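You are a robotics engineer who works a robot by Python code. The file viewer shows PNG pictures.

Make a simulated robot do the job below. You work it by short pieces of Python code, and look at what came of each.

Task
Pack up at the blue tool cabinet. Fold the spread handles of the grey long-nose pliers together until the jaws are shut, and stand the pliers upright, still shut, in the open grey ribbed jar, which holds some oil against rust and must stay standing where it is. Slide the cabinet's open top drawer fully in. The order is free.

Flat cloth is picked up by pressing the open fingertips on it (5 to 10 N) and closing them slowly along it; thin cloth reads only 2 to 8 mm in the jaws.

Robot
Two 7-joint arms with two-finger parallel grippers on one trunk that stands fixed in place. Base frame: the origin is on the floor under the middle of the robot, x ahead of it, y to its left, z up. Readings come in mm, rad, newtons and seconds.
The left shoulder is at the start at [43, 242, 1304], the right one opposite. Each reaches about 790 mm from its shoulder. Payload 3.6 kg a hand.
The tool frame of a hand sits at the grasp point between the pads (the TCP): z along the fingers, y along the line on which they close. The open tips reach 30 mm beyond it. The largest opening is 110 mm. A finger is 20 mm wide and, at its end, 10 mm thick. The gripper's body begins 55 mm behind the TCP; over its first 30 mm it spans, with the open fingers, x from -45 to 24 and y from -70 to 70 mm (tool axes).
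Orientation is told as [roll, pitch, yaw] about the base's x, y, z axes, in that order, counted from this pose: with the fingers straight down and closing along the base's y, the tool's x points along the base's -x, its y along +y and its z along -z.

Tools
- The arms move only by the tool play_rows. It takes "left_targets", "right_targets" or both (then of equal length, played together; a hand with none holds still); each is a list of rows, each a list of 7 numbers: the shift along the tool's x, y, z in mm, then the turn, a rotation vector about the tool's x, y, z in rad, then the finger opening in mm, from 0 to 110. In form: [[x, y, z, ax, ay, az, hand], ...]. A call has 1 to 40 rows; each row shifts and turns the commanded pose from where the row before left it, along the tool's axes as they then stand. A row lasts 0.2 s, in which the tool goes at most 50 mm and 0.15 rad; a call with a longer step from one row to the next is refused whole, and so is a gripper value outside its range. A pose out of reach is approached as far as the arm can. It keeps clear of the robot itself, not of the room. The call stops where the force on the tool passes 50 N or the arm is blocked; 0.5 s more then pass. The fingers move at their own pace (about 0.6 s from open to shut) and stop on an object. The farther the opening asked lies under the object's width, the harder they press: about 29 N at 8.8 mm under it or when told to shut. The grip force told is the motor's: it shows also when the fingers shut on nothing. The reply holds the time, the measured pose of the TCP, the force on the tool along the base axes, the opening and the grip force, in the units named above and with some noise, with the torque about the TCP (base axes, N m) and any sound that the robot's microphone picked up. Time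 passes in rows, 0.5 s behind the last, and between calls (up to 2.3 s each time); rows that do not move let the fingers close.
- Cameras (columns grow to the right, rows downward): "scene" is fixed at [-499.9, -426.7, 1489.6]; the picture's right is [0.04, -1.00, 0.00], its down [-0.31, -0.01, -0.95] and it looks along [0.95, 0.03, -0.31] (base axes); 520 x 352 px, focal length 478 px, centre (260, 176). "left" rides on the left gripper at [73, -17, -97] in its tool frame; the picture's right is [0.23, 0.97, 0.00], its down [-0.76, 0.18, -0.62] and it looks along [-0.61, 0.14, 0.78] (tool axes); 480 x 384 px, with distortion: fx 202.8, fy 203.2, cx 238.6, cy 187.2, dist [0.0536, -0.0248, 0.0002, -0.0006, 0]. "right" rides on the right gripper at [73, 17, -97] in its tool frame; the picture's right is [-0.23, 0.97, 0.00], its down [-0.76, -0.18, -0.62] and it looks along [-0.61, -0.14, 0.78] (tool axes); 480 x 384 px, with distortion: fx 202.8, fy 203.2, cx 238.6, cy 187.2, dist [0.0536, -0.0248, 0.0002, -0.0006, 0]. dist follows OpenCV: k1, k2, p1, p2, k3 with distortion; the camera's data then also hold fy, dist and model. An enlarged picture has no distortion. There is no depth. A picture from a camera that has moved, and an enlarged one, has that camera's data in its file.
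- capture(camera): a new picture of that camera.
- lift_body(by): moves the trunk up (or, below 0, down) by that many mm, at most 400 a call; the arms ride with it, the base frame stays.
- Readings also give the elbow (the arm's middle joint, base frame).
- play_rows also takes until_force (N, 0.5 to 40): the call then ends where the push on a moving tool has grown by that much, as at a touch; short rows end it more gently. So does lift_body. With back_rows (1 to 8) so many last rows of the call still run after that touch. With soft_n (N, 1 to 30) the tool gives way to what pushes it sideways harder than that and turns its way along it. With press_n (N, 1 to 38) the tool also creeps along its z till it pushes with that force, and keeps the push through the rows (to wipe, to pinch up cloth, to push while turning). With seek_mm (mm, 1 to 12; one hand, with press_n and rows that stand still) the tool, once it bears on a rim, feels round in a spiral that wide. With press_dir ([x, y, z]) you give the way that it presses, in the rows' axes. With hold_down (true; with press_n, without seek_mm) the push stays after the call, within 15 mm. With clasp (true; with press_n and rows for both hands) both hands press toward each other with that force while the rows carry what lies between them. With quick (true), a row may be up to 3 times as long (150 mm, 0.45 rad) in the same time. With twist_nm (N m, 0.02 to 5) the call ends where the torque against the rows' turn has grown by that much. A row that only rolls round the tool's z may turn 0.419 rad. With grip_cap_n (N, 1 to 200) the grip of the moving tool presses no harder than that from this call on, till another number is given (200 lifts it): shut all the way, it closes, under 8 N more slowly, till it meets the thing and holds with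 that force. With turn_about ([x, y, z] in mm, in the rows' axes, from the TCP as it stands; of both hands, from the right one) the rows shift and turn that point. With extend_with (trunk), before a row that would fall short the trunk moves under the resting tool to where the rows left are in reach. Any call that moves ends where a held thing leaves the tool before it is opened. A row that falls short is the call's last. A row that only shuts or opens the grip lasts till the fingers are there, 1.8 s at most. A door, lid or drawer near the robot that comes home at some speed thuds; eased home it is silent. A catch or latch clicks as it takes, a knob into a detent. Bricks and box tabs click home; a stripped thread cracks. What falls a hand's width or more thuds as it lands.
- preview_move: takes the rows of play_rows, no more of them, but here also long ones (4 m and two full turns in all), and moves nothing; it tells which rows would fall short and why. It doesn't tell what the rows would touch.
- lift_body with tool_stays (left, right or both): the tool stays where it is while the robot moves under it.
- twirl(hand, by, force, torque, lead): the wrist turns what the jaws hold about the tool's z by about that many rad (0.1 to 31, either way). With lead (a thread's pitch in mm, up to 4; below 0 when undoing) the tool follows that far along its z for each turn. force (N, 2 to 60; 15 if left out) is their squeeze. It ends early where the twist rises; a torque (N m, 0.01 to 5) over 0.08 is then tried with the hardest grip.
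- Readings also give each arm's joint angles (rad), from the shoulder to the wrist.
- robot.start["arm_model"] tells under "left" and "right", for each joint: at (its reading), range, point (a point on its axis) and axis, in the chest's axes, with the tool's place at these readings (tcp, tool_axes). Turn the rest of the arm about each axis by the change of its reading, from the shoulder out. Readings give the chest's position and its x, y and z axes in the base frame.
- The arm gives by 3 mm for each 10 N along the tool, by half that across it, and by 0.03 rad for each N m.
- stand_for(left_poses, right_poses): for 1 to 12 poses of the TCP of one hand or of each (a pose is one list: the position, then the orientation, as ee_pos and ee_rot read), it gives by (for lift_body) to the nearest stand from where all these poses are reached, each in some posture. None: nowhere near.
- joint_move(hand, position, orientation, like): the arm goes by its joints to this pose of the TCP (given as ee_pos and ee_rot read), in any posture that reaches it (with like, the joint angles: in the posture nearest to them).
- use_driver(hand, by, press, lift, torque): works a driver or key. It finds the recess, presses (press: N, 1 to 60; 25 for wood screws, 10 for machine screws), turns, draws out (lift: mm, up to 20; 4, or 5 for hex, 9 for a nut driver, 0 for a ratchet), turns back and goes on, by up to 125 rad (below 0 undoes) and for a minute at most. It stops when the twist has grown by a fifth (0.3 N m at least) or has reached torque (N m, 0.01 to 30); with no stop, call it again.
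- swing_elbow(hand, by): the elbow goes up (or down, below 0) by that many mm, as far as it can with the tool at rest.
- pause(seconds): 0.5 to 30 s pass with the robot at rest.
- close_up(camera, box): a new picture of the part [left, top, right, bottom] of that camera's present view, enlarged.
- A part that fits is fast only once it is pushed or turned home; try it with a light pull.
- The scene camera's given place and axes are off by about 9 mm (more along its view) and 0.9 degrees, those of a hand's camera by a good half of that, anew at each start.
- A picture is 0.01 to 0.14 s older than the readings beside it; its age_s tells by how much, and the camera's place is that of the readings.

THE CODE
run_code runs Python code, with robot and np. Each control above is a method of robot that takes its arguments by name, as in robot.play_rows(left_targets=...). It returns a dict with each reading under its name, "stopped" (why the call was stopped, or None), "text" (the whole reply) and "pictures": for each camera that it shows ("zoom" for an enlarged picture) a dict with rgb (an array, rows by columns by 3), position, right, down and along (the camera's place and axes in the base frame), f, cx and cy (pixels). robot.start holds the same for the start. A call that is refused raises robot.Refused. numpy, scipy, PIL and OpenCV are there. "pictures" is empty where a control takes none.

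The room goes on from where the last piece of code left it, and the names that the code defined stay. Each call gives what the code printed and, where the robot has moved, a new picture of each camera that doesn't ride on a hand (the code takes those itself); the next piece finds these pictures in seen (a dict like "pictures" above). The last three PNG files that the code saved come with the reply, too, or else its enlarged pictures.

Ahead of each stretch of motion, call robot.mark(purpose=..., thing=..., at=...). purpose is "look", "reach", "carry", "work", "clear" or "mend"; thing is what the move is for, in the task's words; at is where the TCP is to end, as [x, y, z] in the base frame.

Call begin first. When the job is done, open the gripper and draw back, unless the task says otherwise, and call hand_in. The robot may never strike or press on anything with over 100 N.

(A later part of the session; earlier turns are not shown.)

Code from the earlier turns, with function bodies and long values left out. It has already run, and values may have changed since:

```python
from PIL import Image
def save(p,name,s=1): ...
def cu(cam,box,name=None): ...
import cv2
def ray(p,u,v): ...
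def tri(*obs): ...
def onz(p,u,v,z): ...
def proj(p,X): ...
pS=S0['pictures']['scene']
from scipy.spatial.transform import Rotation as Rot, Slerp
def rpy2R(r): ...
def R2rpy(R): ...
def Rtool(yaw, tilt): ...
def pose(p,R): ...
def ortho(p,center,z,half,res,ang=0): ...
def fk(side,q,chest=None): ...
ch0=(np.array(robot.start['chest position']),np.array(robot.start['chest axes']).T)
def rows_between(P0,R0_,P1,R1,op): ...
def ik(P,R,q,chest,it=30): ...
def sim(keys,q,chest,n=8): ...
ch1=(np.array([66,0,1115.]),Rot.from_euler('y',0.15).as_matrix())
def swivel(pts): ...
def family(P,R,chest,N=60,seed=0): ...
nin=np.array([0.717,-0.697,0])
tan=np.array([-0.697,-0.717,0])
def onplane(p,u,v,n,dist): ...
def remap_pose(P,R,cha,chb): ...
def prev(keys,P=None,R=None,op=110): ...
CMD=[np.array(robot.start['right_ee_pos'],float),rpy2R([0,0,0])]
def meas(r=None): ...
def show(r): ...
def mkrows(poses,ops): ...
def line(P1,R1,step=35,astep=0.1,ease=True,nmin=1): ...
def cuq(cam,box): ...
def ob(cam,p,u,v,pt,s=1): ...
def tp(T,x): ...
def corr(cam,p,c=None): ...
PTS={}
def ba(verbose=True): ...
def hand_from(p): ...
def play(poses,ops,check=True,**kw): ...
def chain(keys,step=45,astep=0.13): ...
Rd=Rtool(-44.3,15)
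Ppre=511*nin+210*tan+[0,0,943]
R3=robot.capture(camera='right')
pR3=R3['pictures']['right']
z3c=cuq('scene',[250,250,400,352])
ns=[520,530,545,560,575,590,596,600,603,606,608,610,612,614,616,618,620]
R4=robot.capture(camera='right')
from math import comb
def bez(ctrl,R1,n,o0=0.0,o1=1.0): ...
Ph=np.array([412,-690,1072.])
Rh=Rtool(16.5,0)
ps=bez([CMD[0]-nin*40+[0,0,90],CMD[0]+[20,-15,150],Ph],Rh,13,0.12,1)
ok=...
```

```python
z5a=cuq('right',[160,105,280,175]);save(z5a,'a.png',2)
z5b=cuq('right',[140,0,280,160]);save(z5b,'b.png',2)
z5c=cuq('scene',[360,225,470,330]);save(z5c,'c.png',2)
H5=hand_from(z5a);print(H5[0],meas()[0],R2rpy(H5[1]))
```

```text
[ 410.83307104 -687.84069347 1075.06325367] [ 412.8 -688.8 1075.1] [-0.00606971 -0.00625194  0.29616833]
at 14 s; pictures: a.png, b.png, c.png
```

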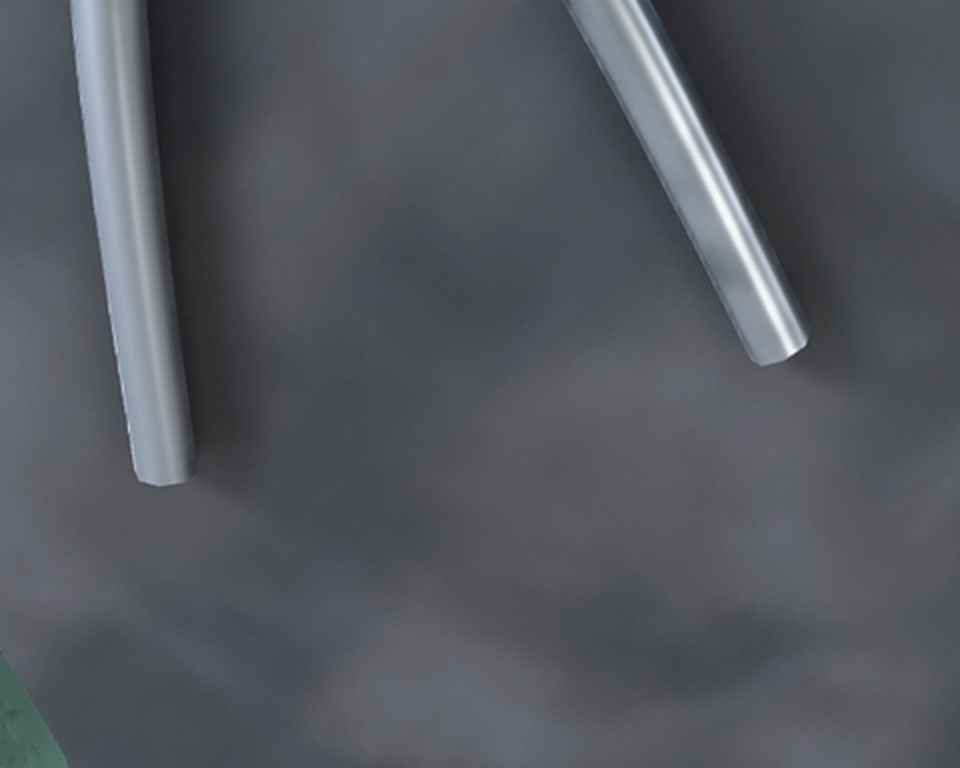

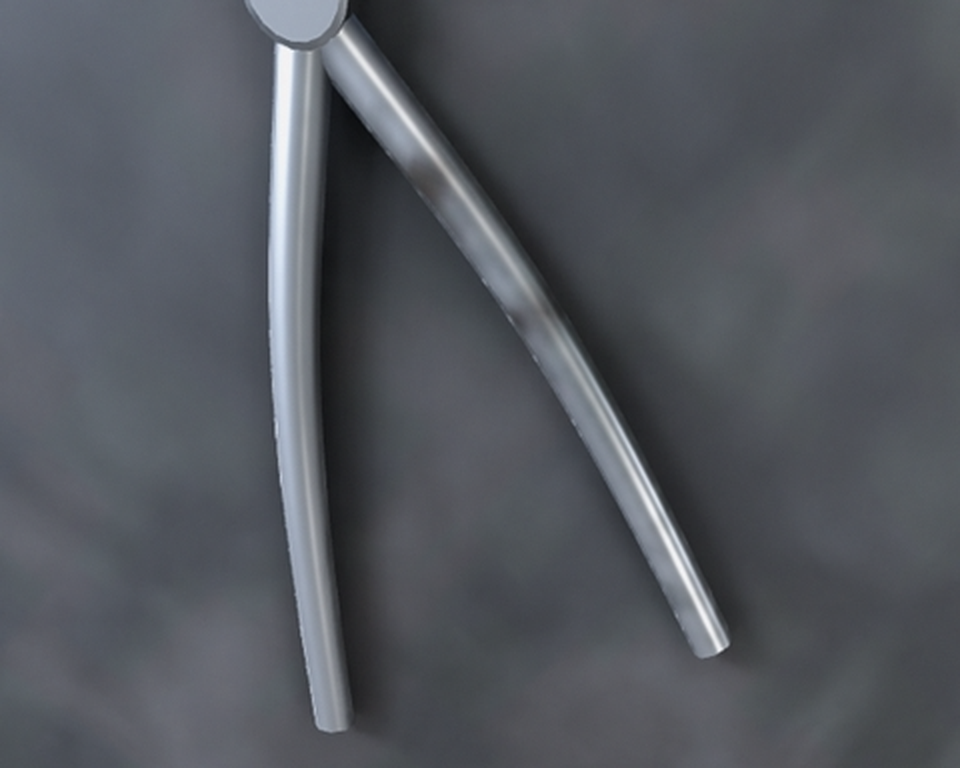

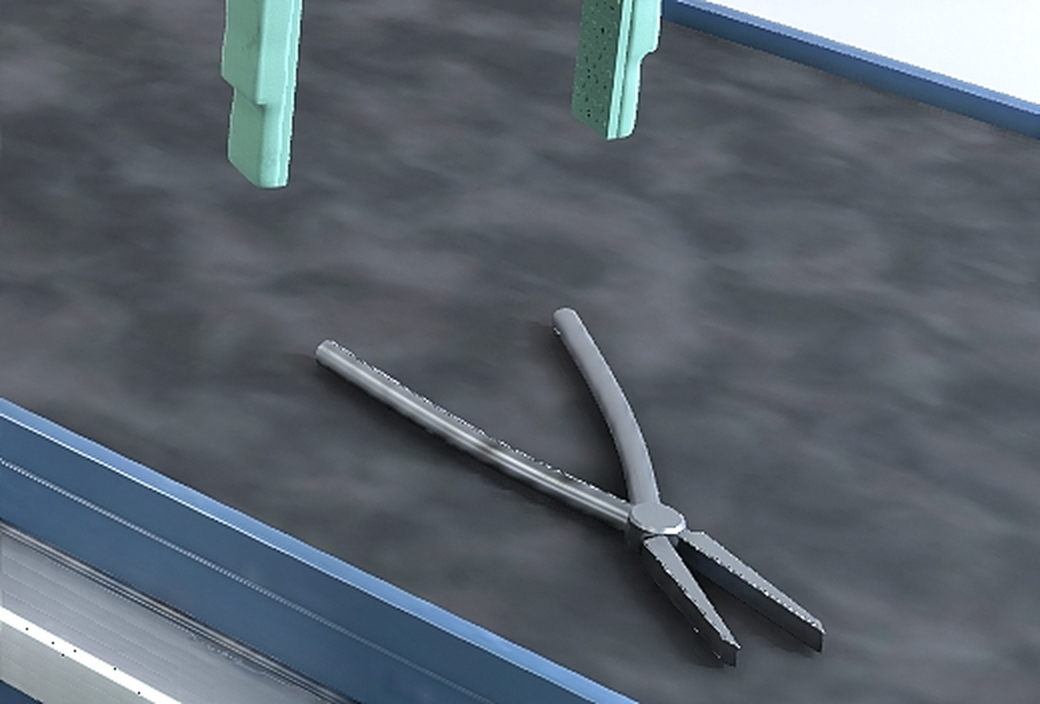

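```python
ob('r',z5a,779,350,'hA',2);ob('r',z5a,165,472,'hB',2);ob('r',z5b,295,-8,'pivot',2)
ob('s',z5c,608,139,tp(H5,[10,-55,30]),2);ob('s',z5c,572,112,tp(H5,[-10,-55,30]),2);ob('s',z5c,288,185,tp(H5,[10,55,30]),2)
ba()
mid=(PTS['hA']+PTS['hB'])/2;a_=mid-PTS['pivot'];print(mid,np.degrees(np.arctan2(a_[1],a_[0])),np.linalg.norm(a_[:2]),np.linalg.norm(PTS['hA']-PTS['hB']))
robot.mark(purpose='reach',thing="the grey long-nose pliers",at=[float(x) for x in Ph])
r=robot.lift_body(by=-150,tool_stays='right');show(r);print(r['left_ee_pos'],r['left_elbow'])
print(fk('right',np.array(r['right_joint angles']),(np.array(r['chest position']),np.array(r['chest axes']).T))[2].round())
```

```text
s [-6.3 -8.2 -1.3] [0.2  0.29 0.32]
r [ 2.  -4.   4.5] [-0.19 -0.24  0.67]
l [-0.4  0.  -2.3] [ 0.14 -0.06 -0.09]
BL [ 939.  -636.2  968.2] +- [6.2 2.5 3.6] n 1116.7
FL [ 619.  -314.   970.7] +- [2.2 1.  1.7] n 662.7
dri [ 554.4 -281.7  932. ] +- [2.1 1.  1.8] n 593.8
dro [ 545.3 -272.7  931. ] +- [2.1 1.  1.8] n 581.0
hA [ 427.5 -664.9  965. ] +- [0.8 0.6 1. ] n 770.0
hB [ 450.4 -747.7  965.8] +- [1.  0.8 1.2] n 844.0
handle [ 505.2 -264.9  928.6] +- [2.  1.  1.8] n 546.9
jar [ 555.1 -454.3 1126.8] +- [2.  1.  1.8] n 714.6
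lip [ 500.4 -266.4  911. ] +- [6.2 2.1 4.8] n 544.5
pivot [ 326.5 -738.3  969.5] +- [0.8 0.8 1.3] n 748.7
tipA [ 265.2 -740.5  968.7] +- [1.  1.2 1.1] n 706.3
tipB [ 272.6 -766.4  969.1] +- [1.1 1.2 1.1] n 729.6
[('s', 'pivot', 0.2), ('r', 'pivot', 1.8), ('s', 'hA', 0.7), ('r', 'hA', 0.9), ('s', 'hB', 0.4), ('r', 'hB', 0.8), ('s', 'tipA', 0.7), ('r', 'tipA', 0.4), ('s', 'tipB', 0.8), ('r', 'tipB', 0.4), ('s', 'FL', 0.8), ('r', 'FL', 1.1), ('l', 'FL', 1.8), ('s', 'jar', 0.5), ('r', 'jar', 0.5), ('l', 'jar', 0.5), ('s', 'dro', 0.5), ('r', 'dro', 1.2), ('l', 'dro', 2.1), ('s', 'dri', 1.0), ('r', 'dri', 1.1), ('l', 'dri', 0.2), ('s', 'handle', 0.9), ('r', 'handle', 0.5), ('l', 'handle', 1.0), ('s', 'BL', 0.3), ('r', 'BL', 3.3), ('l', 'BL', 0.4), ('r', 'handle', 0.7), ('r', 'dro', 0.4), ('r', 'dri', 1.1), ('r', 'FL', 0.5), ('r', 'lip', 0.6), ('s', 'lip', 0.9), ('r', 'hA', 0.7), ('r', 'hB', 1.7), ('r', 'tipA', 0.6), ('r', 'tipB', 0.8), ('r', 'k', 0.5), ('r', 'k', 0.7), ('r', 'k', 0.2), ('r', 'k', 0.3), ('s', 'k', 0.5), ('s', 'k', 0.7), ('s', 'k', 0.9), ('r', 'hA', 0.4), ('r', 'hB', 0.7), ('r', 'pivot', 0.8), ('s', 'k', 0.9), ('s', 'k', 0.8), ('s', 'k', 1.0)]
[ 438.9439806  -706.2868867   965.37165032] 15.904138207133723 116.90261498814354 85.83632979141291
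stopped: None
   time: 16.9
   right_ee_pos: [412.8, -688.8, 1075.3]
   right_ee_rot: [-0.01, -0.01, 0.295]
   right_wrist_force: [-0.2, 0.0, 0.1]
   right_wrist_torque: [0.03, -0.01, -0.01]
   right_opening: 110.1
   right_grip_force: 0.0
   right_joint angles: [1.735, 0.553, 1.049, 0.922, 0.883, 2.583, 0.403]
   right_elbow: [335.7, -429.2, 1164.9]
   trunk travel left (down, up): [-268.0, 495.0]
   chest position: [65.4, 0.6, 1153.4]
   chest axes: [[0.9839, 0.0, -0.1787], [0.0, 1.0, 0.0002], [0.1787, -0.0002, 0.9839]]
[411.4, -27.7, 1292.0] [285.4, 217.6, 1388.2]
[[  85. -173. 1150.]
 [  85. -241. 1150.]
 [ 164. -290. 1149.]
 [ 337. -426. 1161.]
 [ 379. -509. 1188.]
 [ 410. -686. 1265.]
 [ 411. -687. 1210.]]
at 17 s; pictures: scene
```

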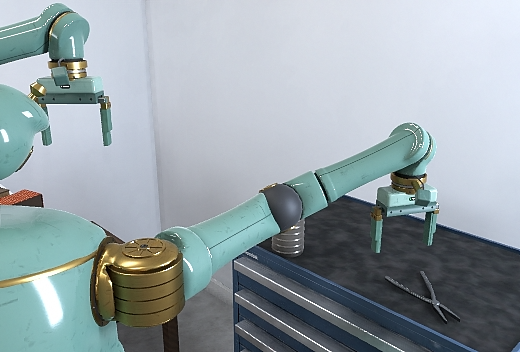

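```python
yaw=15.9;axv=np.array([np.cos(np.radians(yaw)),np.sin(np.radians(yaw)),0])
Pg=mid-axv*14+np.array([2,-1,0]);Pg[2]=990.5;Rg=Rtool(yaw,0);print(Pg)
CMD[0],CMD[1]=meas()
for psi in (0,16,35):
    ps=chain([(Pg,Rg),([400,-690,1130],Rtool(16,45)),([450,-580,1320],Rtool(psi,90)),([532,-458,1320],Rtool(psi,90)),([532,-458,1140],Rtool(psi,90)),([480,-470,1180],Rtool(psi,90))],45,0.13)
    print(psi,len(ps),robot.preview_move(right_targets=mkrows(ps,110))['text'])
robot.mark(purpose='reach',thing="the grey long-nose pliers",at=[float(x) for x in Pg.round()])
r=play(line(Pg+[0,0,15],Rg,25,0.1),110)
z6a=cuq('right',[130,60,350,220]);save(z6a,'a.png',2)
z6c=cuq('scene',[365,245,465,325]);save(z6c,'c.png',2)
H6=hand_from(z6a);print(H6[0],meas()[0],R2rpy(H6[1]))
for k in('hA','hB','pivot'): print(k,(H6[1].T@(PTS[k]-H6[0])).round(1),proj(corr('r',z6a),PTS[k])*2)
```

```text
[ 427.47960226 -711.12231577  990.5       ]
0 26 every row is in reach
16 26 every row is in reach
35 26 every row is in reach
stopped: None
   time: 19.1
   right_ee_pos: [426.5, -710.1, 1004.6]
   right_ee_rot: [-0.003, 0.001, 0.277]
   right_wrist_force: [0.3, -0.2, 0.6]
   right_wrist_torque: [-0.03, -0.02, 0.01]
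   right_opening: 110.1
   right_grip_force: 0.1
   right_joint angles: [1.599, 0.646, 1.068, 0.726, 1.237, 2.349, 0.728]
   right_elbow: [317.3, -453.0, 1131.6]
   right joints allow a turn about the tool's z of: [2.269, -4.363]
   trunk travel left (down, up): [-268.0, 495.0]
   chest position: [64.6, 0.2, 1155.4]
   chest axes: [[0.984, 0.0, -0.1782], [0.0, 1.0, 0.0003], [0.1782, -0.0003, 0.984]]
err [-1.   1.  -0.9] [-0.0032  0.0001 -0.0005]
[ 425.23847742 -711.34051    1005.26279105] [ 426.5 -710.1 1004.6] [-0.00278971  0.00116544  0.27485112]
hA [-14.8  44.2  40.1] [[736.90079332 468.19408751]]
hB [-14.4 -41.7  39.6] [[260.20874519 565.10418672]]
pivot [102.3   0.9  35.9] [[ 203.60890989 -465.69497672]]
at 19 s; pictures: scene, a.png, c.png
```

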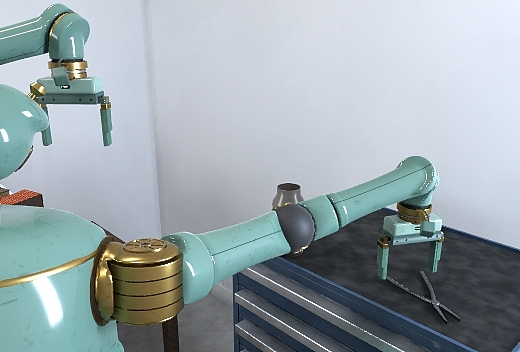

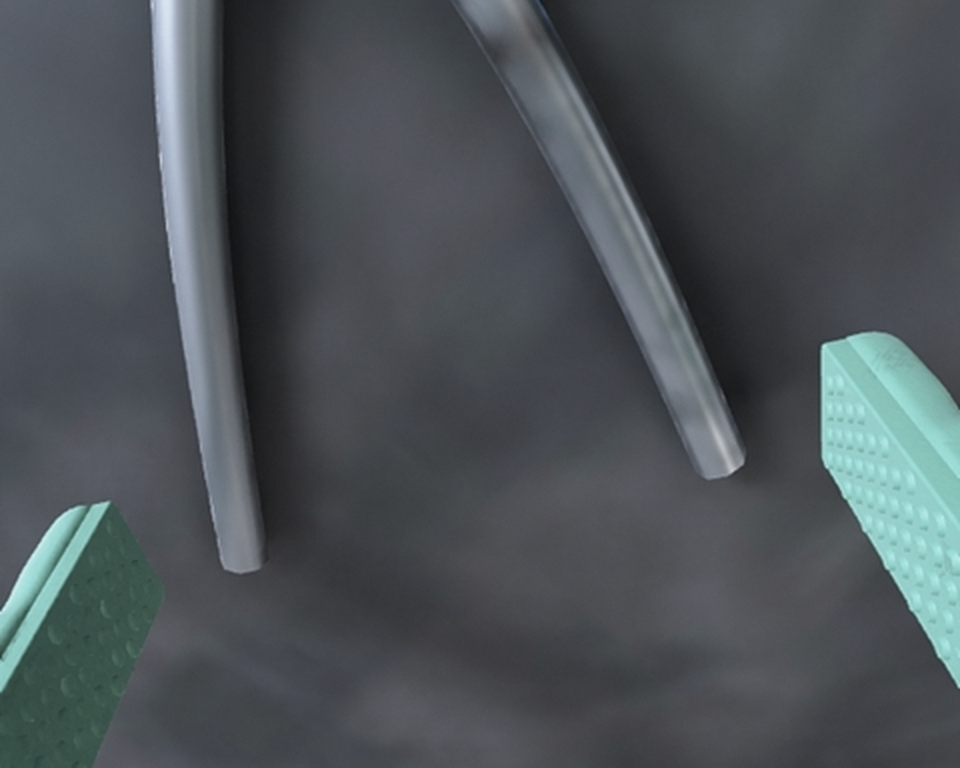

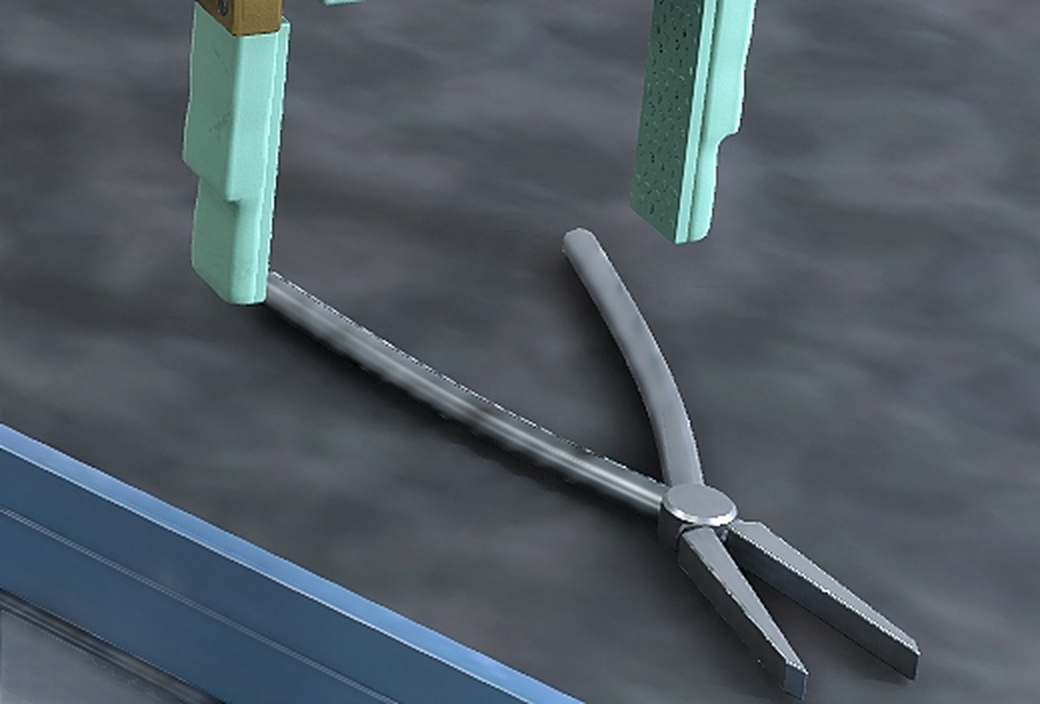

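```python
def in_tool(p,u,v,z):
    H=hand_from(p);o,d=ray(corr('r',p),u,v);o=H[1].T@(o-H[0]);d=H[1].T@d
    return (o+d*(z-o[2])/d[2]).round(1)
for uv in[(108,501),(165,594),(822,346),(822,457)]: print(in_tool(z6a,uv[0]/2,uv[1]/2,30))
a=in_tool(z6a,360,231.5,40);b=in_tool(z6a,121.5,281,40);print(a,b)
dy=float(np.clip((a[1]+b[1])/2,-2.5,2.5))
P0=CMD[0].copy();Rg2=Rot.from_rotvec([0.003,0,0]).as_matrix()@Rg
ps=[(P0+Rg[:,1]*dy*min(1,k/6)-[0,0,k],Rg2) for k in (3,6,9,11,12,13,14,15,16,17,18,19,20,21,22)]
r=play(ps,110,until_force=3)
z7a=cuq('right',[130,60,350,220]);save(z7a,'a.png',2)
z7c=cuq('scene',[365,245,465,325]);save(z7c,'c.png',2)
```

```text
[  9.9 -55.9  30. ]
[ -9.9 -55.6  30. ]
[ 9.5 55.2 30. ]
[-9.2 55.2 30. ]
[-13.   41.4  40. ] [-13.2 -44.6  40. ]
stopped: stopped in row 11 (right hand): the force on the tool changed by as much as was asked; the commanded pose now lies on the row's line, as far along as the tool got
   time: 21.9
   right_ee_pos: [426.9, -712.2, 991.2]
   right_ee_rot: [0.006, -0.001, 0.276]
   right_wrist_force: [0.2, 0.3, 0.4]
   right_wrist_torque: [0.01, 0.04, -0.03]
   right_opening: 110.1
   right_grip_force: 0.1
   right_joint angles: [1.574, 0.661, 1.084, 0.691, 1.286, 2.307, 0.775]
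   right_elbow: [310.5, -455.1, 1126.2]
   right joints allow a turn about the tool's z of: [2.269, -4.363]
   trunk travel left (down, up): [-268.0, 495.0]
   chest position: [64.5, 0.3, 1155.3]
   chest axes: [[0.984, 0.0001, -0.1782], [0.0, 1.0, 0.0002], [0.1782, -0.0002, 0.984]]
   stopped in row 11 (right hand): the force on the tool changed by as much as was asked; the commanded pose now lies on the row's line, as far along as the tool got
CMD reset
err [0. 0. 0.] [0. 0. 0.]
at 22 s; pictures: scene, a.png, c.png
```

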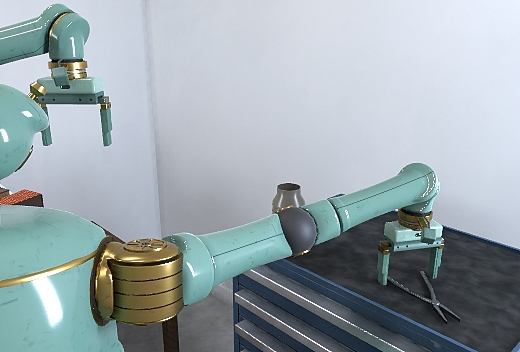

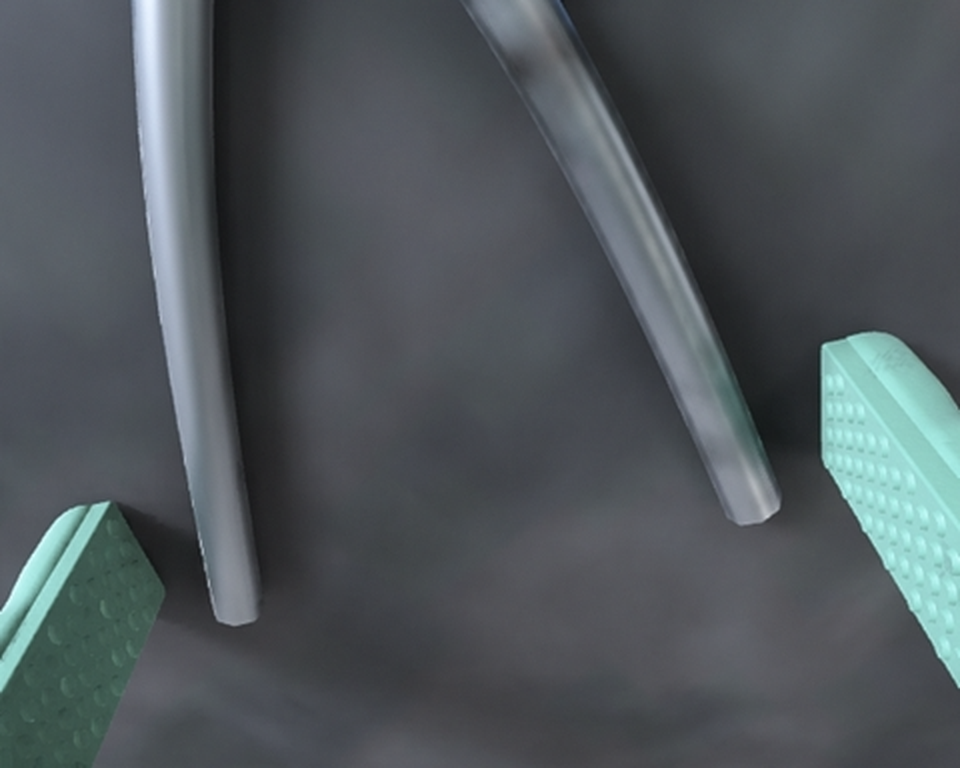

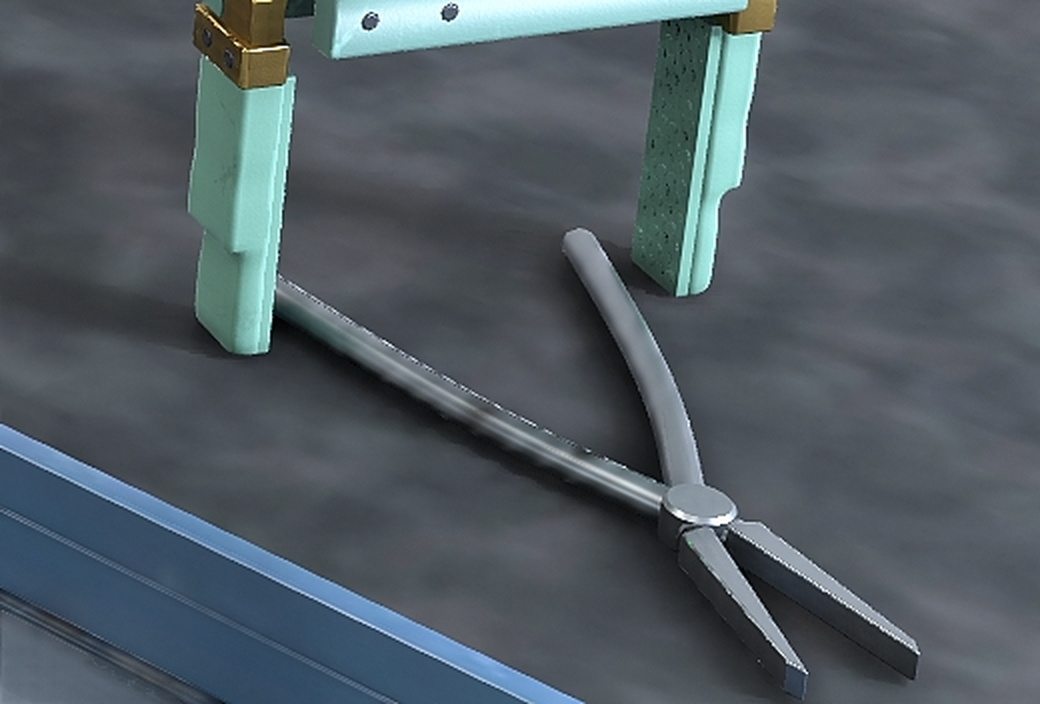

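```python
robot.mark(purpose='work',thing="the spread handles of the grey long-nose pliers",at=[float(x) for x in CMD[0].round()])
ops=[98,90,82,74,66,58,50,44,38,30,0,0,0]
r=play([(CMD[0].copy(),CMD[1])]*len(ops),ops)
z8a=cuq('right',[130,0,350,220]);save(z8a,'a.png',2)
z8c=cuq('scene',[375,255,470,328]);save(z8c,'c.png',2)
```

```text
stopped: None
   time: 25.6
   right_ee_pos: [427.0, -712.9, 990.7]
   right_ee_rot: [0.005, -0.002, 0.278]
   right_wrist_force: [-0.9, 0.1, 0.6]
   right_mean force: [-0.03, 0.14, 1.01]
   right_wrist_torque: [-0.01, 0.01, -0.01]
   right_opening: 41.2
   right_grip_force: 28.2
   right_joint angles: [1.573, 0.658, 1.087, 0.698, 1.285, 2.309, 0.77]
   right_elbow: [311.8, -451.1, 1123.5]
   right joints allow a turn about the tool's z of: [2.269, -4.363]
   trunk travel left (down, up): [-268.0, 495.0]
   chest position: [64.4, 0.4, 1155.4]
   chest axes: [[0.984, 0.0, -0.178], [0.0001, 1.0, 0.0001], [0.178, -0.0001, 0.984]]
err [ 0.1 -0.7 -0.5] [-0.0007 -0.0012  0.002 ]
at 26 s; pictures: scene, a.png, c.png
```

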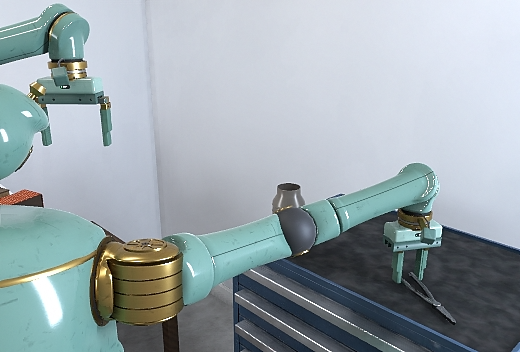

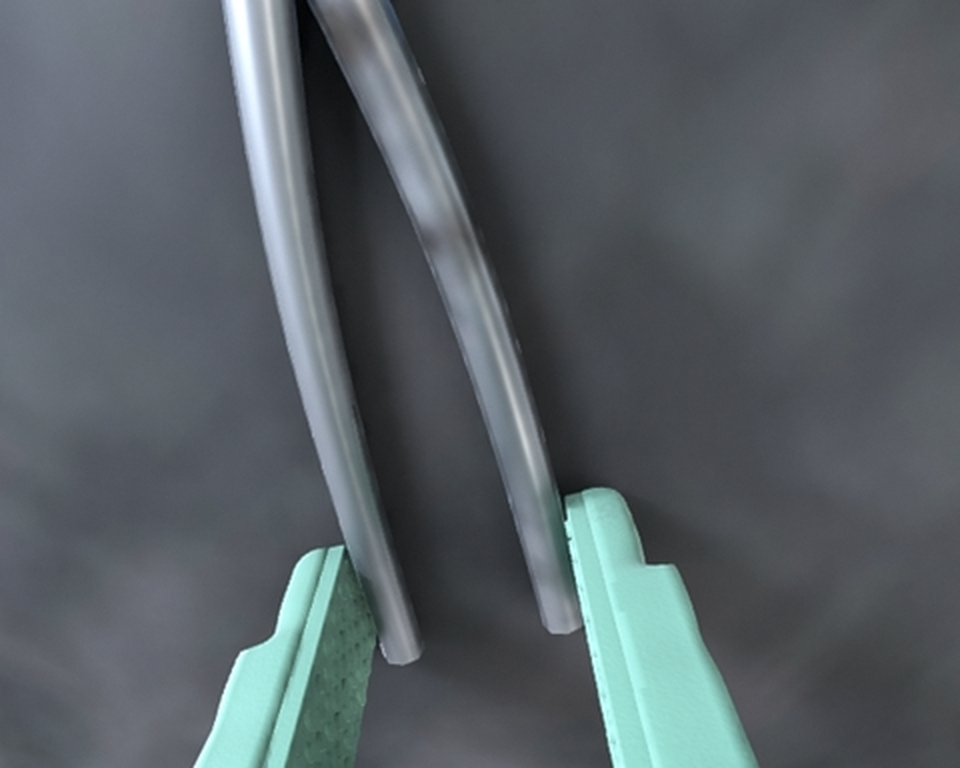

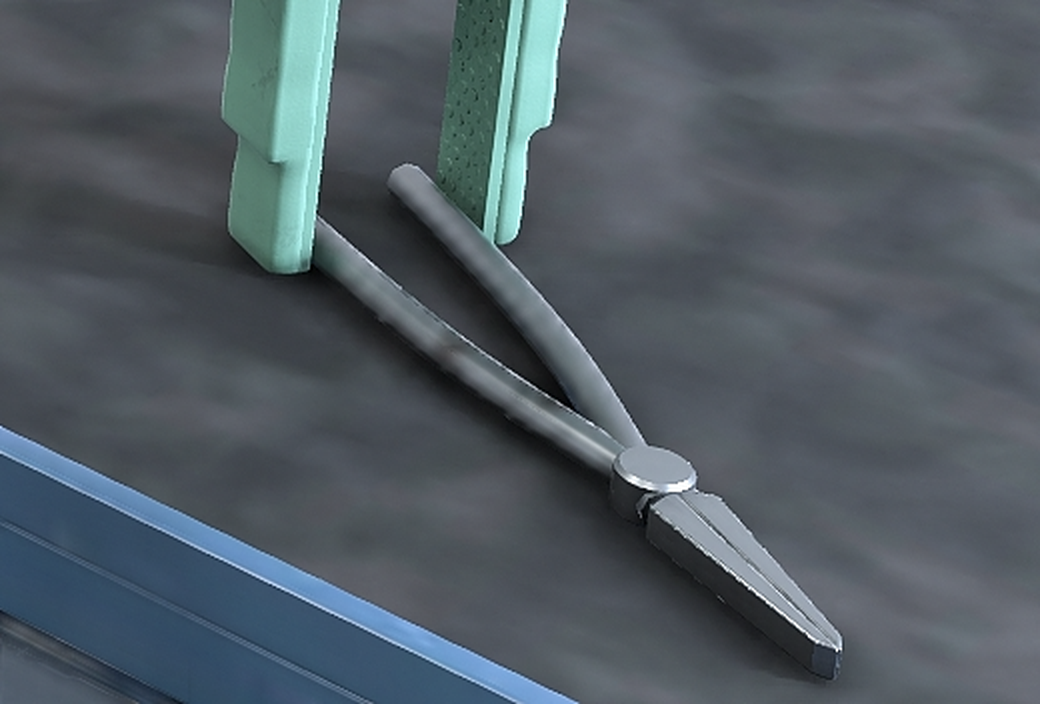

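```python
print(in_tool(z8a,403/2,655/2,25.5),in_tool(z8a,562/2,624/2,25.5))
H8=hand_from(z8a);tipw=onz(corr('s',z8c),828/2,662/2,965.5);TIP=H8[1].T@(tipw-H8[0]);print('tip in tool',TIP)
from scipy.interpolate import CubicSpline
JAR=PTS['jar'].copy()
def carry(psi):
    Rj=Rtool(psi,90);Pj=JAR+[1.5,0,0]-Rj[:,2]*25.5;Pj[2]=1318
    tk=[0,6,11,15,19,24]
    K=np.array([list(CMD[0])+[0,16],[420,-711,1075,25,16],[415,-690,1175,65,14],[440,-630,1255,86,8],[490,-535,1308,90,psi*0.5],list(Pj)+[90,psi]])
    from scipy.interpolate import PchipInterpolator
    cs=CubicSpline(tk,K,bc_type=((1,np.array([0,0,5,0.5,0])),(1,np.array([2,4,0,0,-0.2]))))
    V=cs(np.arange(1,25));V[:,3]=np.minimum(V[:,3],90);V[18:,3]=90
    return [(v[:3],Rtool(v[4],v[3])) for v in V],Pj,Rj
for psi in (0,-10,-20):
    ps,Pj,Rj=carry(psi)
    ex=[(Pj-[0,0,k*36],Rj) for k in range(1,6)]+[(Pj-[0,0,180-25*k]-Rj[:,2]*10*k,Rj) for k in range(1,5)]
    print(psi,robot.preview_move(right_targets=mkrows(ps+ex,0))['text'])
ps,Pj,Rj=carry(-5)
for (P,R),row in zip(ps,mkrows(ps,0)):
    t=P+R@TIP;print(P.round(),'tip',t.round(),'d jar',np.linalg.norm((t-JAR)[:2]).round(),np.linalg.norm(row[:3]).round(),np.linalg.norm(row[3:6]).round(3))
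```

```text
[-15.5 -17.2  25.5] [-15.5  16.   25.5]
tip in tool [169.2213156    5.54740117  24.68954928]
0 every row is in reach
-10 every row is in reach
-20 every row is in reach
[ 427. -712.  998.] tip [ 263. -753.  970.] d jar 418.0 7.0 0.021
[ 426. -712. 1009.] tip [ 264. -753.  973.] d jar 417.0 11.0 0.044
[ 425. -712. 1023.] tip [ 265. -753.  976.] d jar 416.0 14.0 0.065
[ 424. -712. 1039.] tip [ 268. -751.  978.] d jar 413.0 16.0 0.085
[ 422. -712. 1056.] tip [ 273. -749.  980.] d jar 408.0 18.0 0.103
[ 420. -711. 1075.] tip [ 281. -745.  981.] d jar 400.0 19.0 0.119
[ 418. -710. 1094.] tip [ 292. -740.  982.] d jar 388.0 19.0 0.134
[ 416. -707. 1114.] tip [ 306. -732.  985.] d jar 373.0 20.0 0.143
[ 414. -704. 1134.] tip [ 324. -722.  990.] d jar 354.0 20.0 0.146
[ 414. -698. 1154.] tip [ 344. -711.  999.] d jar 332.0 21.0 0.143
[ 415. -690. 1175.] tip [ 366. -697. 1011.] d jar 307.0 22.0 0.134
[ 418. -679. 1196.] tip [ 388. -680. 1027.] d jar 281.0 24.0 0.121
[ 423. -666. 1216.] tip [ 411. -663. 1046.] d jar 254.0 25.0 0.105
[ 431. -649. 1236.] tip [ 432. -643. 1065.] d jar 226.0 27.0 0.088
[ 440. -630. 1255.] tip [ 452. -623. 1084.] d jar 198.0 28.0 0.072
[ 451. -608. 1272.] tip [ 470. -601. 1102.] d jar 169.0 30.0 0.061
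[ 464. -584. 1287.] tip [ 487. -578. 1117.] d jar 141.0 31.0 0.055
[ 477. -560. 1299.] tip [ 501. -554. 1130.] d jar 113.0 31.0 0.048
[ 490. -535. 1308.] tip [ 515. -531. 1139.] d jar 86.0 29.0 0.038
[ 502. -512. 1314.] tip [ 527. -508. 1145.] d jar 60.0 27.0 0.024
[ 513. -490. 1317.] tip [ 538. -487. 1148.] d jar 37.0 24.0 0.012
[ 521. -473. 1318.] tip [ 546. -469. 1149.] d jar 17.0 20.0 0.005
[ 528. -459. 1318.] tip [ 553. -456. 1149.] d jar 3.0 15.0 0.001
[ 531. -452. 1318.] tip [ 556. -449. 1149.] d jar 6.0 8.0 0.002
at 26 s; pictures: scene
```

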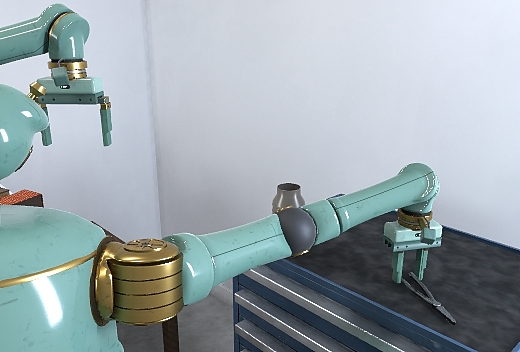

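```python
PSI=-8
psC,Pj,Rj=carry(PSI)
robot.mark(purpose='carry',thing="the shut grey long-nose pliers to the grey ribbed jar",at=[float(Pj[0].round()),float(Pj[1].round()),1140.])
r=play(psC[:15],0)
z9a=cuq('right',[130,0,350,220]);save(z9a,'a.png',2)
H9=hand_from(z9a);uv=proj(corr('s',pS),tp(H9,[80,0,25]))[0];print(uv)
z9c=cuq('scene',[int(uv[0]-60),int(uv[1]-55),int(uv[0]+60),int(uv[1]+55)]);save(z9c,'c.png',2)
print(proj(corr('s',z9c),[tp(H9,[169,0,25.5]),tp(H9,[108,0,25.5])])*2)
```

```text
stopped: None
   time: 29.1
   right_ee_pos: [438.6, -630.9, 1253.1]
   right_ee_rot: [-0.024, -1.493, 0.169]
   right_wrist_force: [-0.1, -1.0, -1.8]
   right_wrist_torque: [-0.06, 0.07, 0.01]
   right_opening: 41.2
   right_grip_force: 28.6
   right_joint angles: [2.475, 0.365, 1.648, 1.581, 1.288, 2.459, 0.262]
   right_elbow: [295.4, -380.1, 1336.9]
   right joints allow a turn about the tool's z of: [2.793, -3.316]
   trunk travel left (down, up): [-268.0, 495.0]
   chest position: [64.7, 0.2, 1155.4]
   chest axes: [[0.984, 0.0, -0.1783], [0.0, 1.0, 0.0003], [0.1783, -0.0003, 0.984]]
err [-1.4 -0.9 -1.9] [-0.003   0.0076  0.0054]
[373.26316528 182.85695418]
[[509.08780856 614.36262313]
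 [517.30879286 439.20077354]]
at 29 s; pictures: scene, a.png, c.png
```

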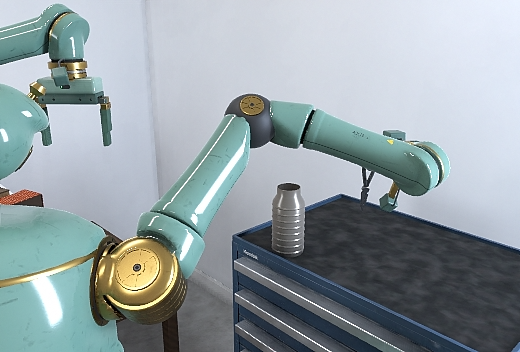

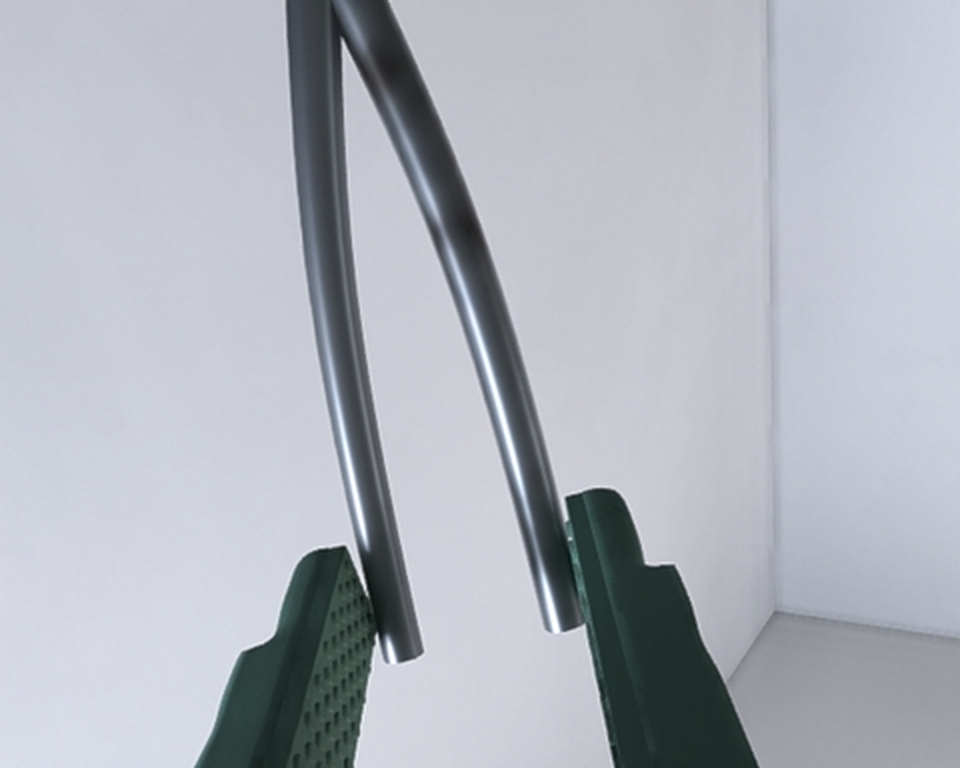

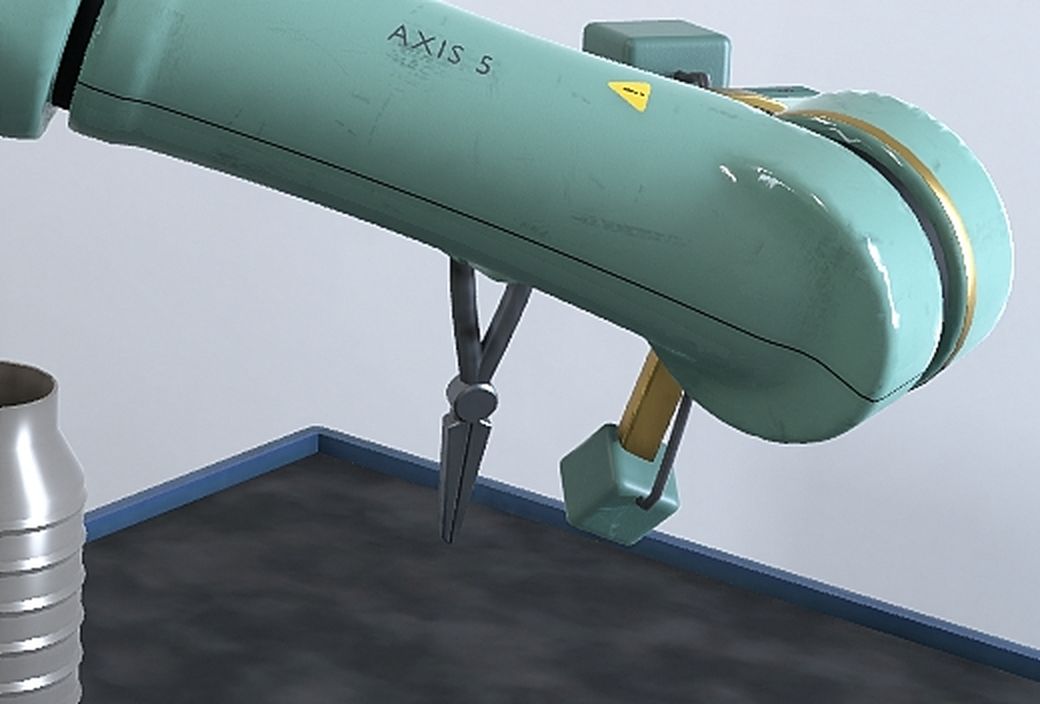

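```python
def scene_tool_plane(p,H,u,v,y=0):
    o,d=ray(corr('s',p),u,v);o=H[1].T@(o-H[0]);d=H[1].T@d
    return (o+d*(y-o[1])/d[1]).round(1)
print(scene_tool_plane(z9c,H9,449/2,541/2),scene_tool_plane(z9c,H9,470/2,398/2))
for a in (5,10,12,14,16,18,20):
    d=np.array([np.cos(np.radians(a)),0,np.sin(np.radians(a))]);c=np.array([-9,0,25.5])
    print(a,(proj(corr('s',z9c),[tp(H9,c+d*178),tp(H9,c+d*117)])*2).round().ravel())
# hand camera: re-project both pictures onto the pliers' plane
def plane_view(p,a,cx=-9,cz=25.5,res=0.2):
    H=hand_from(p);d=np.array([np.cos(np.radians(a)),0,np.sin(np.radians(a))])
    ss,yy=np.meshgrid(np.arange(-15,125,res),np.arange(-26,26,res),indexing='ij')
    X=np.array([cx,0,cz])+ss.reshape(-1,1)*d+yy.reshape(-1,1)*np.array([0,1,0])
    uv=proj(corr('r',p),H[0]+X@H[1].T).astype(np.float32).reshape(*ss.shape,2)
    im=cv2.remap(np.array(p['rgb']).astype(np.uint8),uv[...,0],uv[...,1],cv2.INTER_CUBIC)
    im[:,130]=[255,0,0];im[75::100,::4]=[255,255,0];return im
Image.fromarray(np.hstack([plane_view(z8a,0)]+[plane_view(z9a,a) for a in (10,14,18)])).save('a.png')
z9d=cuq('scene',[345,165,390,215]);save(z9d,'c.png',2)
```

```text
[163.7   0.   89. ] [107.    0.   73.4]
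5 [494. 597. 507. 430.]
10 [479. 577. 497. 418.]
12 [473. 569. 493. 412.]
14 [468. 559. 489. 406.]
16 [462. 549. 486. 400.]
18 [457. 539. 482. 394.]
20 [452. 529. 478. 387.]
at 29 s; pictures: a.png, c.png
```

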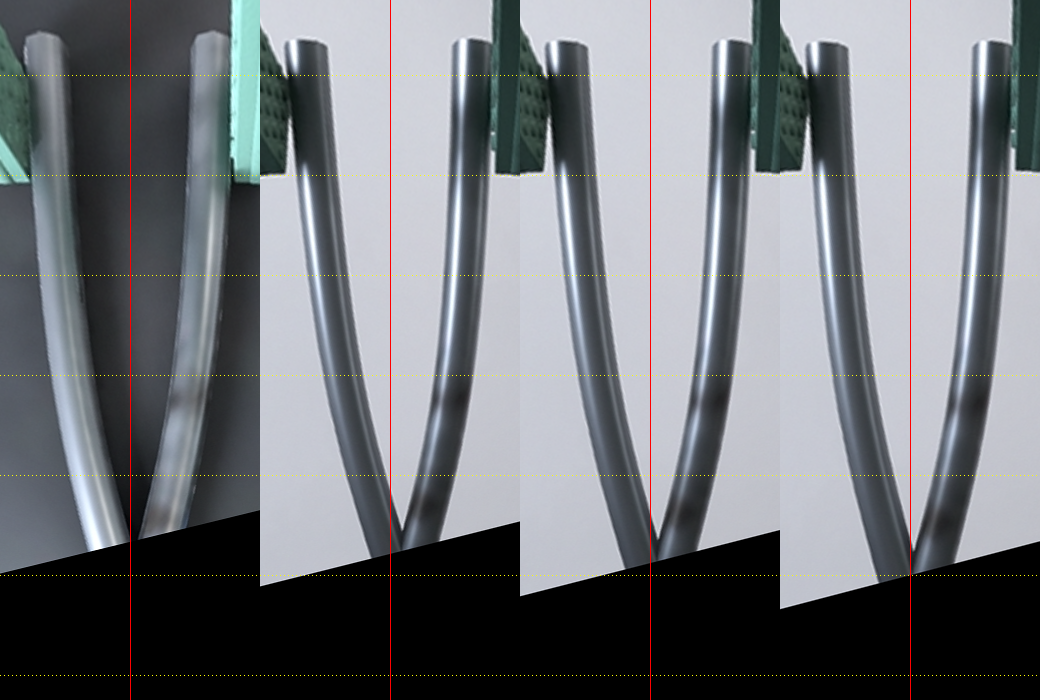

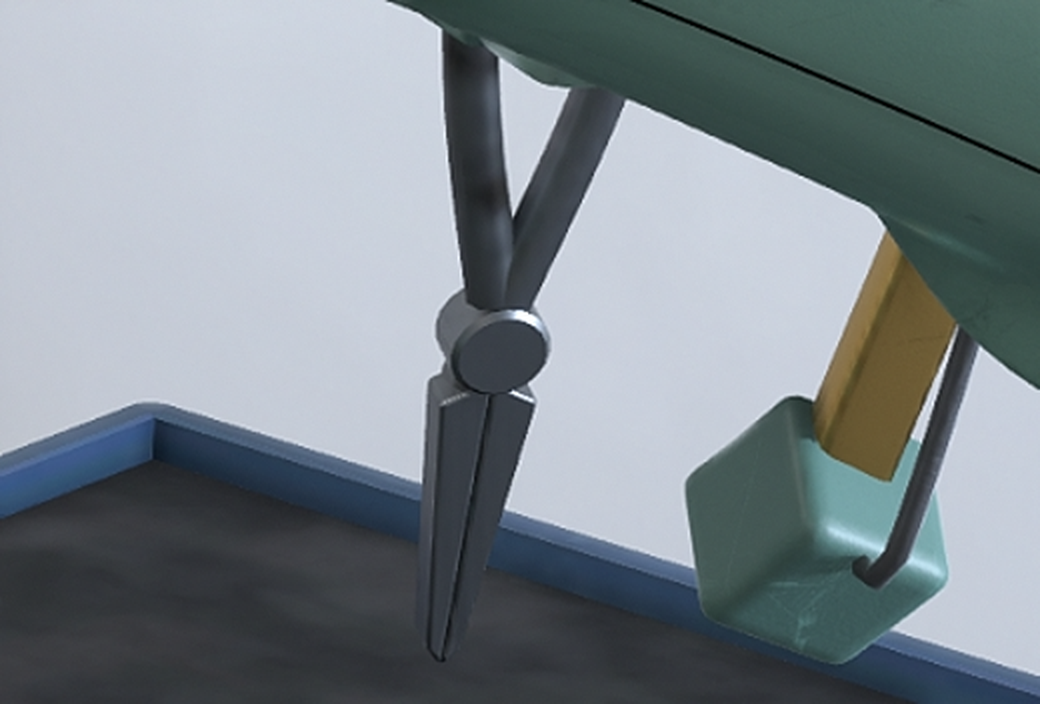

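```python
print(H9[0],meas()[0])
CT=np.array([-9,0,25.5]);LEAN=17.5
Rj=Rtool(0,90-LEAN);Cj=np.array([JAR[0]+1,JAR[1],1327.]);Pj=Cj-Rj@CT;print(Pj)
dpl=np.array([np.cos(np.radians(LEAN)),0,np.sin(np.radians(LEAN))]);TIP=CT+178*dpl
ps=bez([CMD[0]+[25,45,65],Pj+[-30,-60,3],Pj],Rj,10,0,0.9)
for (P,R),row in zip(ps,mkrows(ps,0)):
    t=P+R@TIP;print(P.round(),'tip',t.round(),'d jar',np.linalg.norm((t-JAR)[:2]).round(),np.linalg.norm(row[:3]).round())
ok=all(np.linalg.norm((P+R@TIP-JAR)[:2])>80 or (P+R@TIP)[2]>1140 for P,R in ps)
ex=[(Pj-[0,0,k*36],Rj) for k in range(1,6)]+[(Pj-[0,0,180-20*k]-Rj[:,2]*15*k,Rj) for k in range(1,5)]
t=robot.preview_move(right_targets=mkrows(ps+ex,0))['text'];print(ok,t)
if ok and 'every' in t:
    robot.mark(purpose='carry',thing="the shut grey long-nose pliers into the grey ribbed jar",at=[float(x) for x in (Pj-[0,0,178]).round()])
    r=play(ps,0)
    z10a=cuq('right',[130,0,350,220]);H10=hand_from(z10a);print(H10[0])
    save(robot.capture(camera='right')['pictures']['right'],'r.png',2)
    Image.fromarray(np.hstack([plane_view(z8a,0),plane_view(z9a,17.5),plane_view(z10a,17.5)])).save('a.png')
    z10c=cuq('scene',[250,130,330,205]);save(z10c,'c.png',2)
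    print(proj(corr('s',z10c),[tp(H10,TIP),tp(H10,CT+117*dpl),JAR])*2)
```

```text
[ 437.91600733 -631.08390313 1253.2086548 ] [ 438.6 -630.9 1253.1]
[ 529.04800129 -454.27552353 1326.08454533]
[ 444. -622. 1266.] tip [ 509. -614. 1099.] d jar 166.0 14.0
[ 451. -609. 1279.] tip [ 512. -602. 1111.] d jar 154.0 20.0
[ 460. -592. 1294.] tip [ 516. -586. 1124.] d jar 137.0 24.0
[ 471. -571. 1307.] tip [ 521. -566. 1135.] d jar 117.0 27.0
[ 483. -548. 1316.] tip [ 527. -544. 1143.] d jar 94.0 28.0
[ 495. -524. 1322.] tip [ 534. -521. 1147.] d jar 70.0 28.0
[ 506. -501. 1325.] tip [ 540. -499. 1150.] d jar 47.0 26.0
[ 516. -480. 1327.] tip [ 546. -480. 1150.] d jar 27.0 23.0
[ 524. -465. 1326.] tip [ 551. -465. 1149.] d jar 11.0 18.0
[ 529. -454. 1326.] tip [ 556. -454. 1149.] d jar 1.0 12.0
True every row is in reach
stopped: None
   time: 31.5
   right_ee_pos: [528.7, -453.3, 1323.8]
   right_ee_rot: [-0.012, -1.266, 0.014]
   right_wrist_force: [-0.3, -0.6, -3.2]
   right_wrist_torque: [0.01, 0.06, 0.01]
   right_opening: 41.2
   right_grip_force: 28.9
   right_joint angles: [2.192, -0.291, 1.262, 1.852, 1.541, 2.218, 0.997]
   right_elbow: [355.5, -176.9, 1289.9]
   right joints allow a turn about the tool's z of: [1.92, -4.014]
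   trunk travel left (down, up): [-268.0, 495.0]
   chest position: [65.0, 0.3, 1155.1]
   chest axes: [[0.9839, 0.0, -0.1787], [0.0, 1.0, 0.0002], [0.1787, -0.0002, 0.9839]]
err [-0.3  1.  -2.3] [-0.0036 -0.0007  0.0026]
[ 527.11122795 -453.06897605 1323.3925636 ]
[[503.63674598 459.9316543 ]
 [507.22620544 221.7227169 ]
 [507.33254335 533.29619397]]
at 32 s; pictures: scene, r.png, a.png, c.png
```

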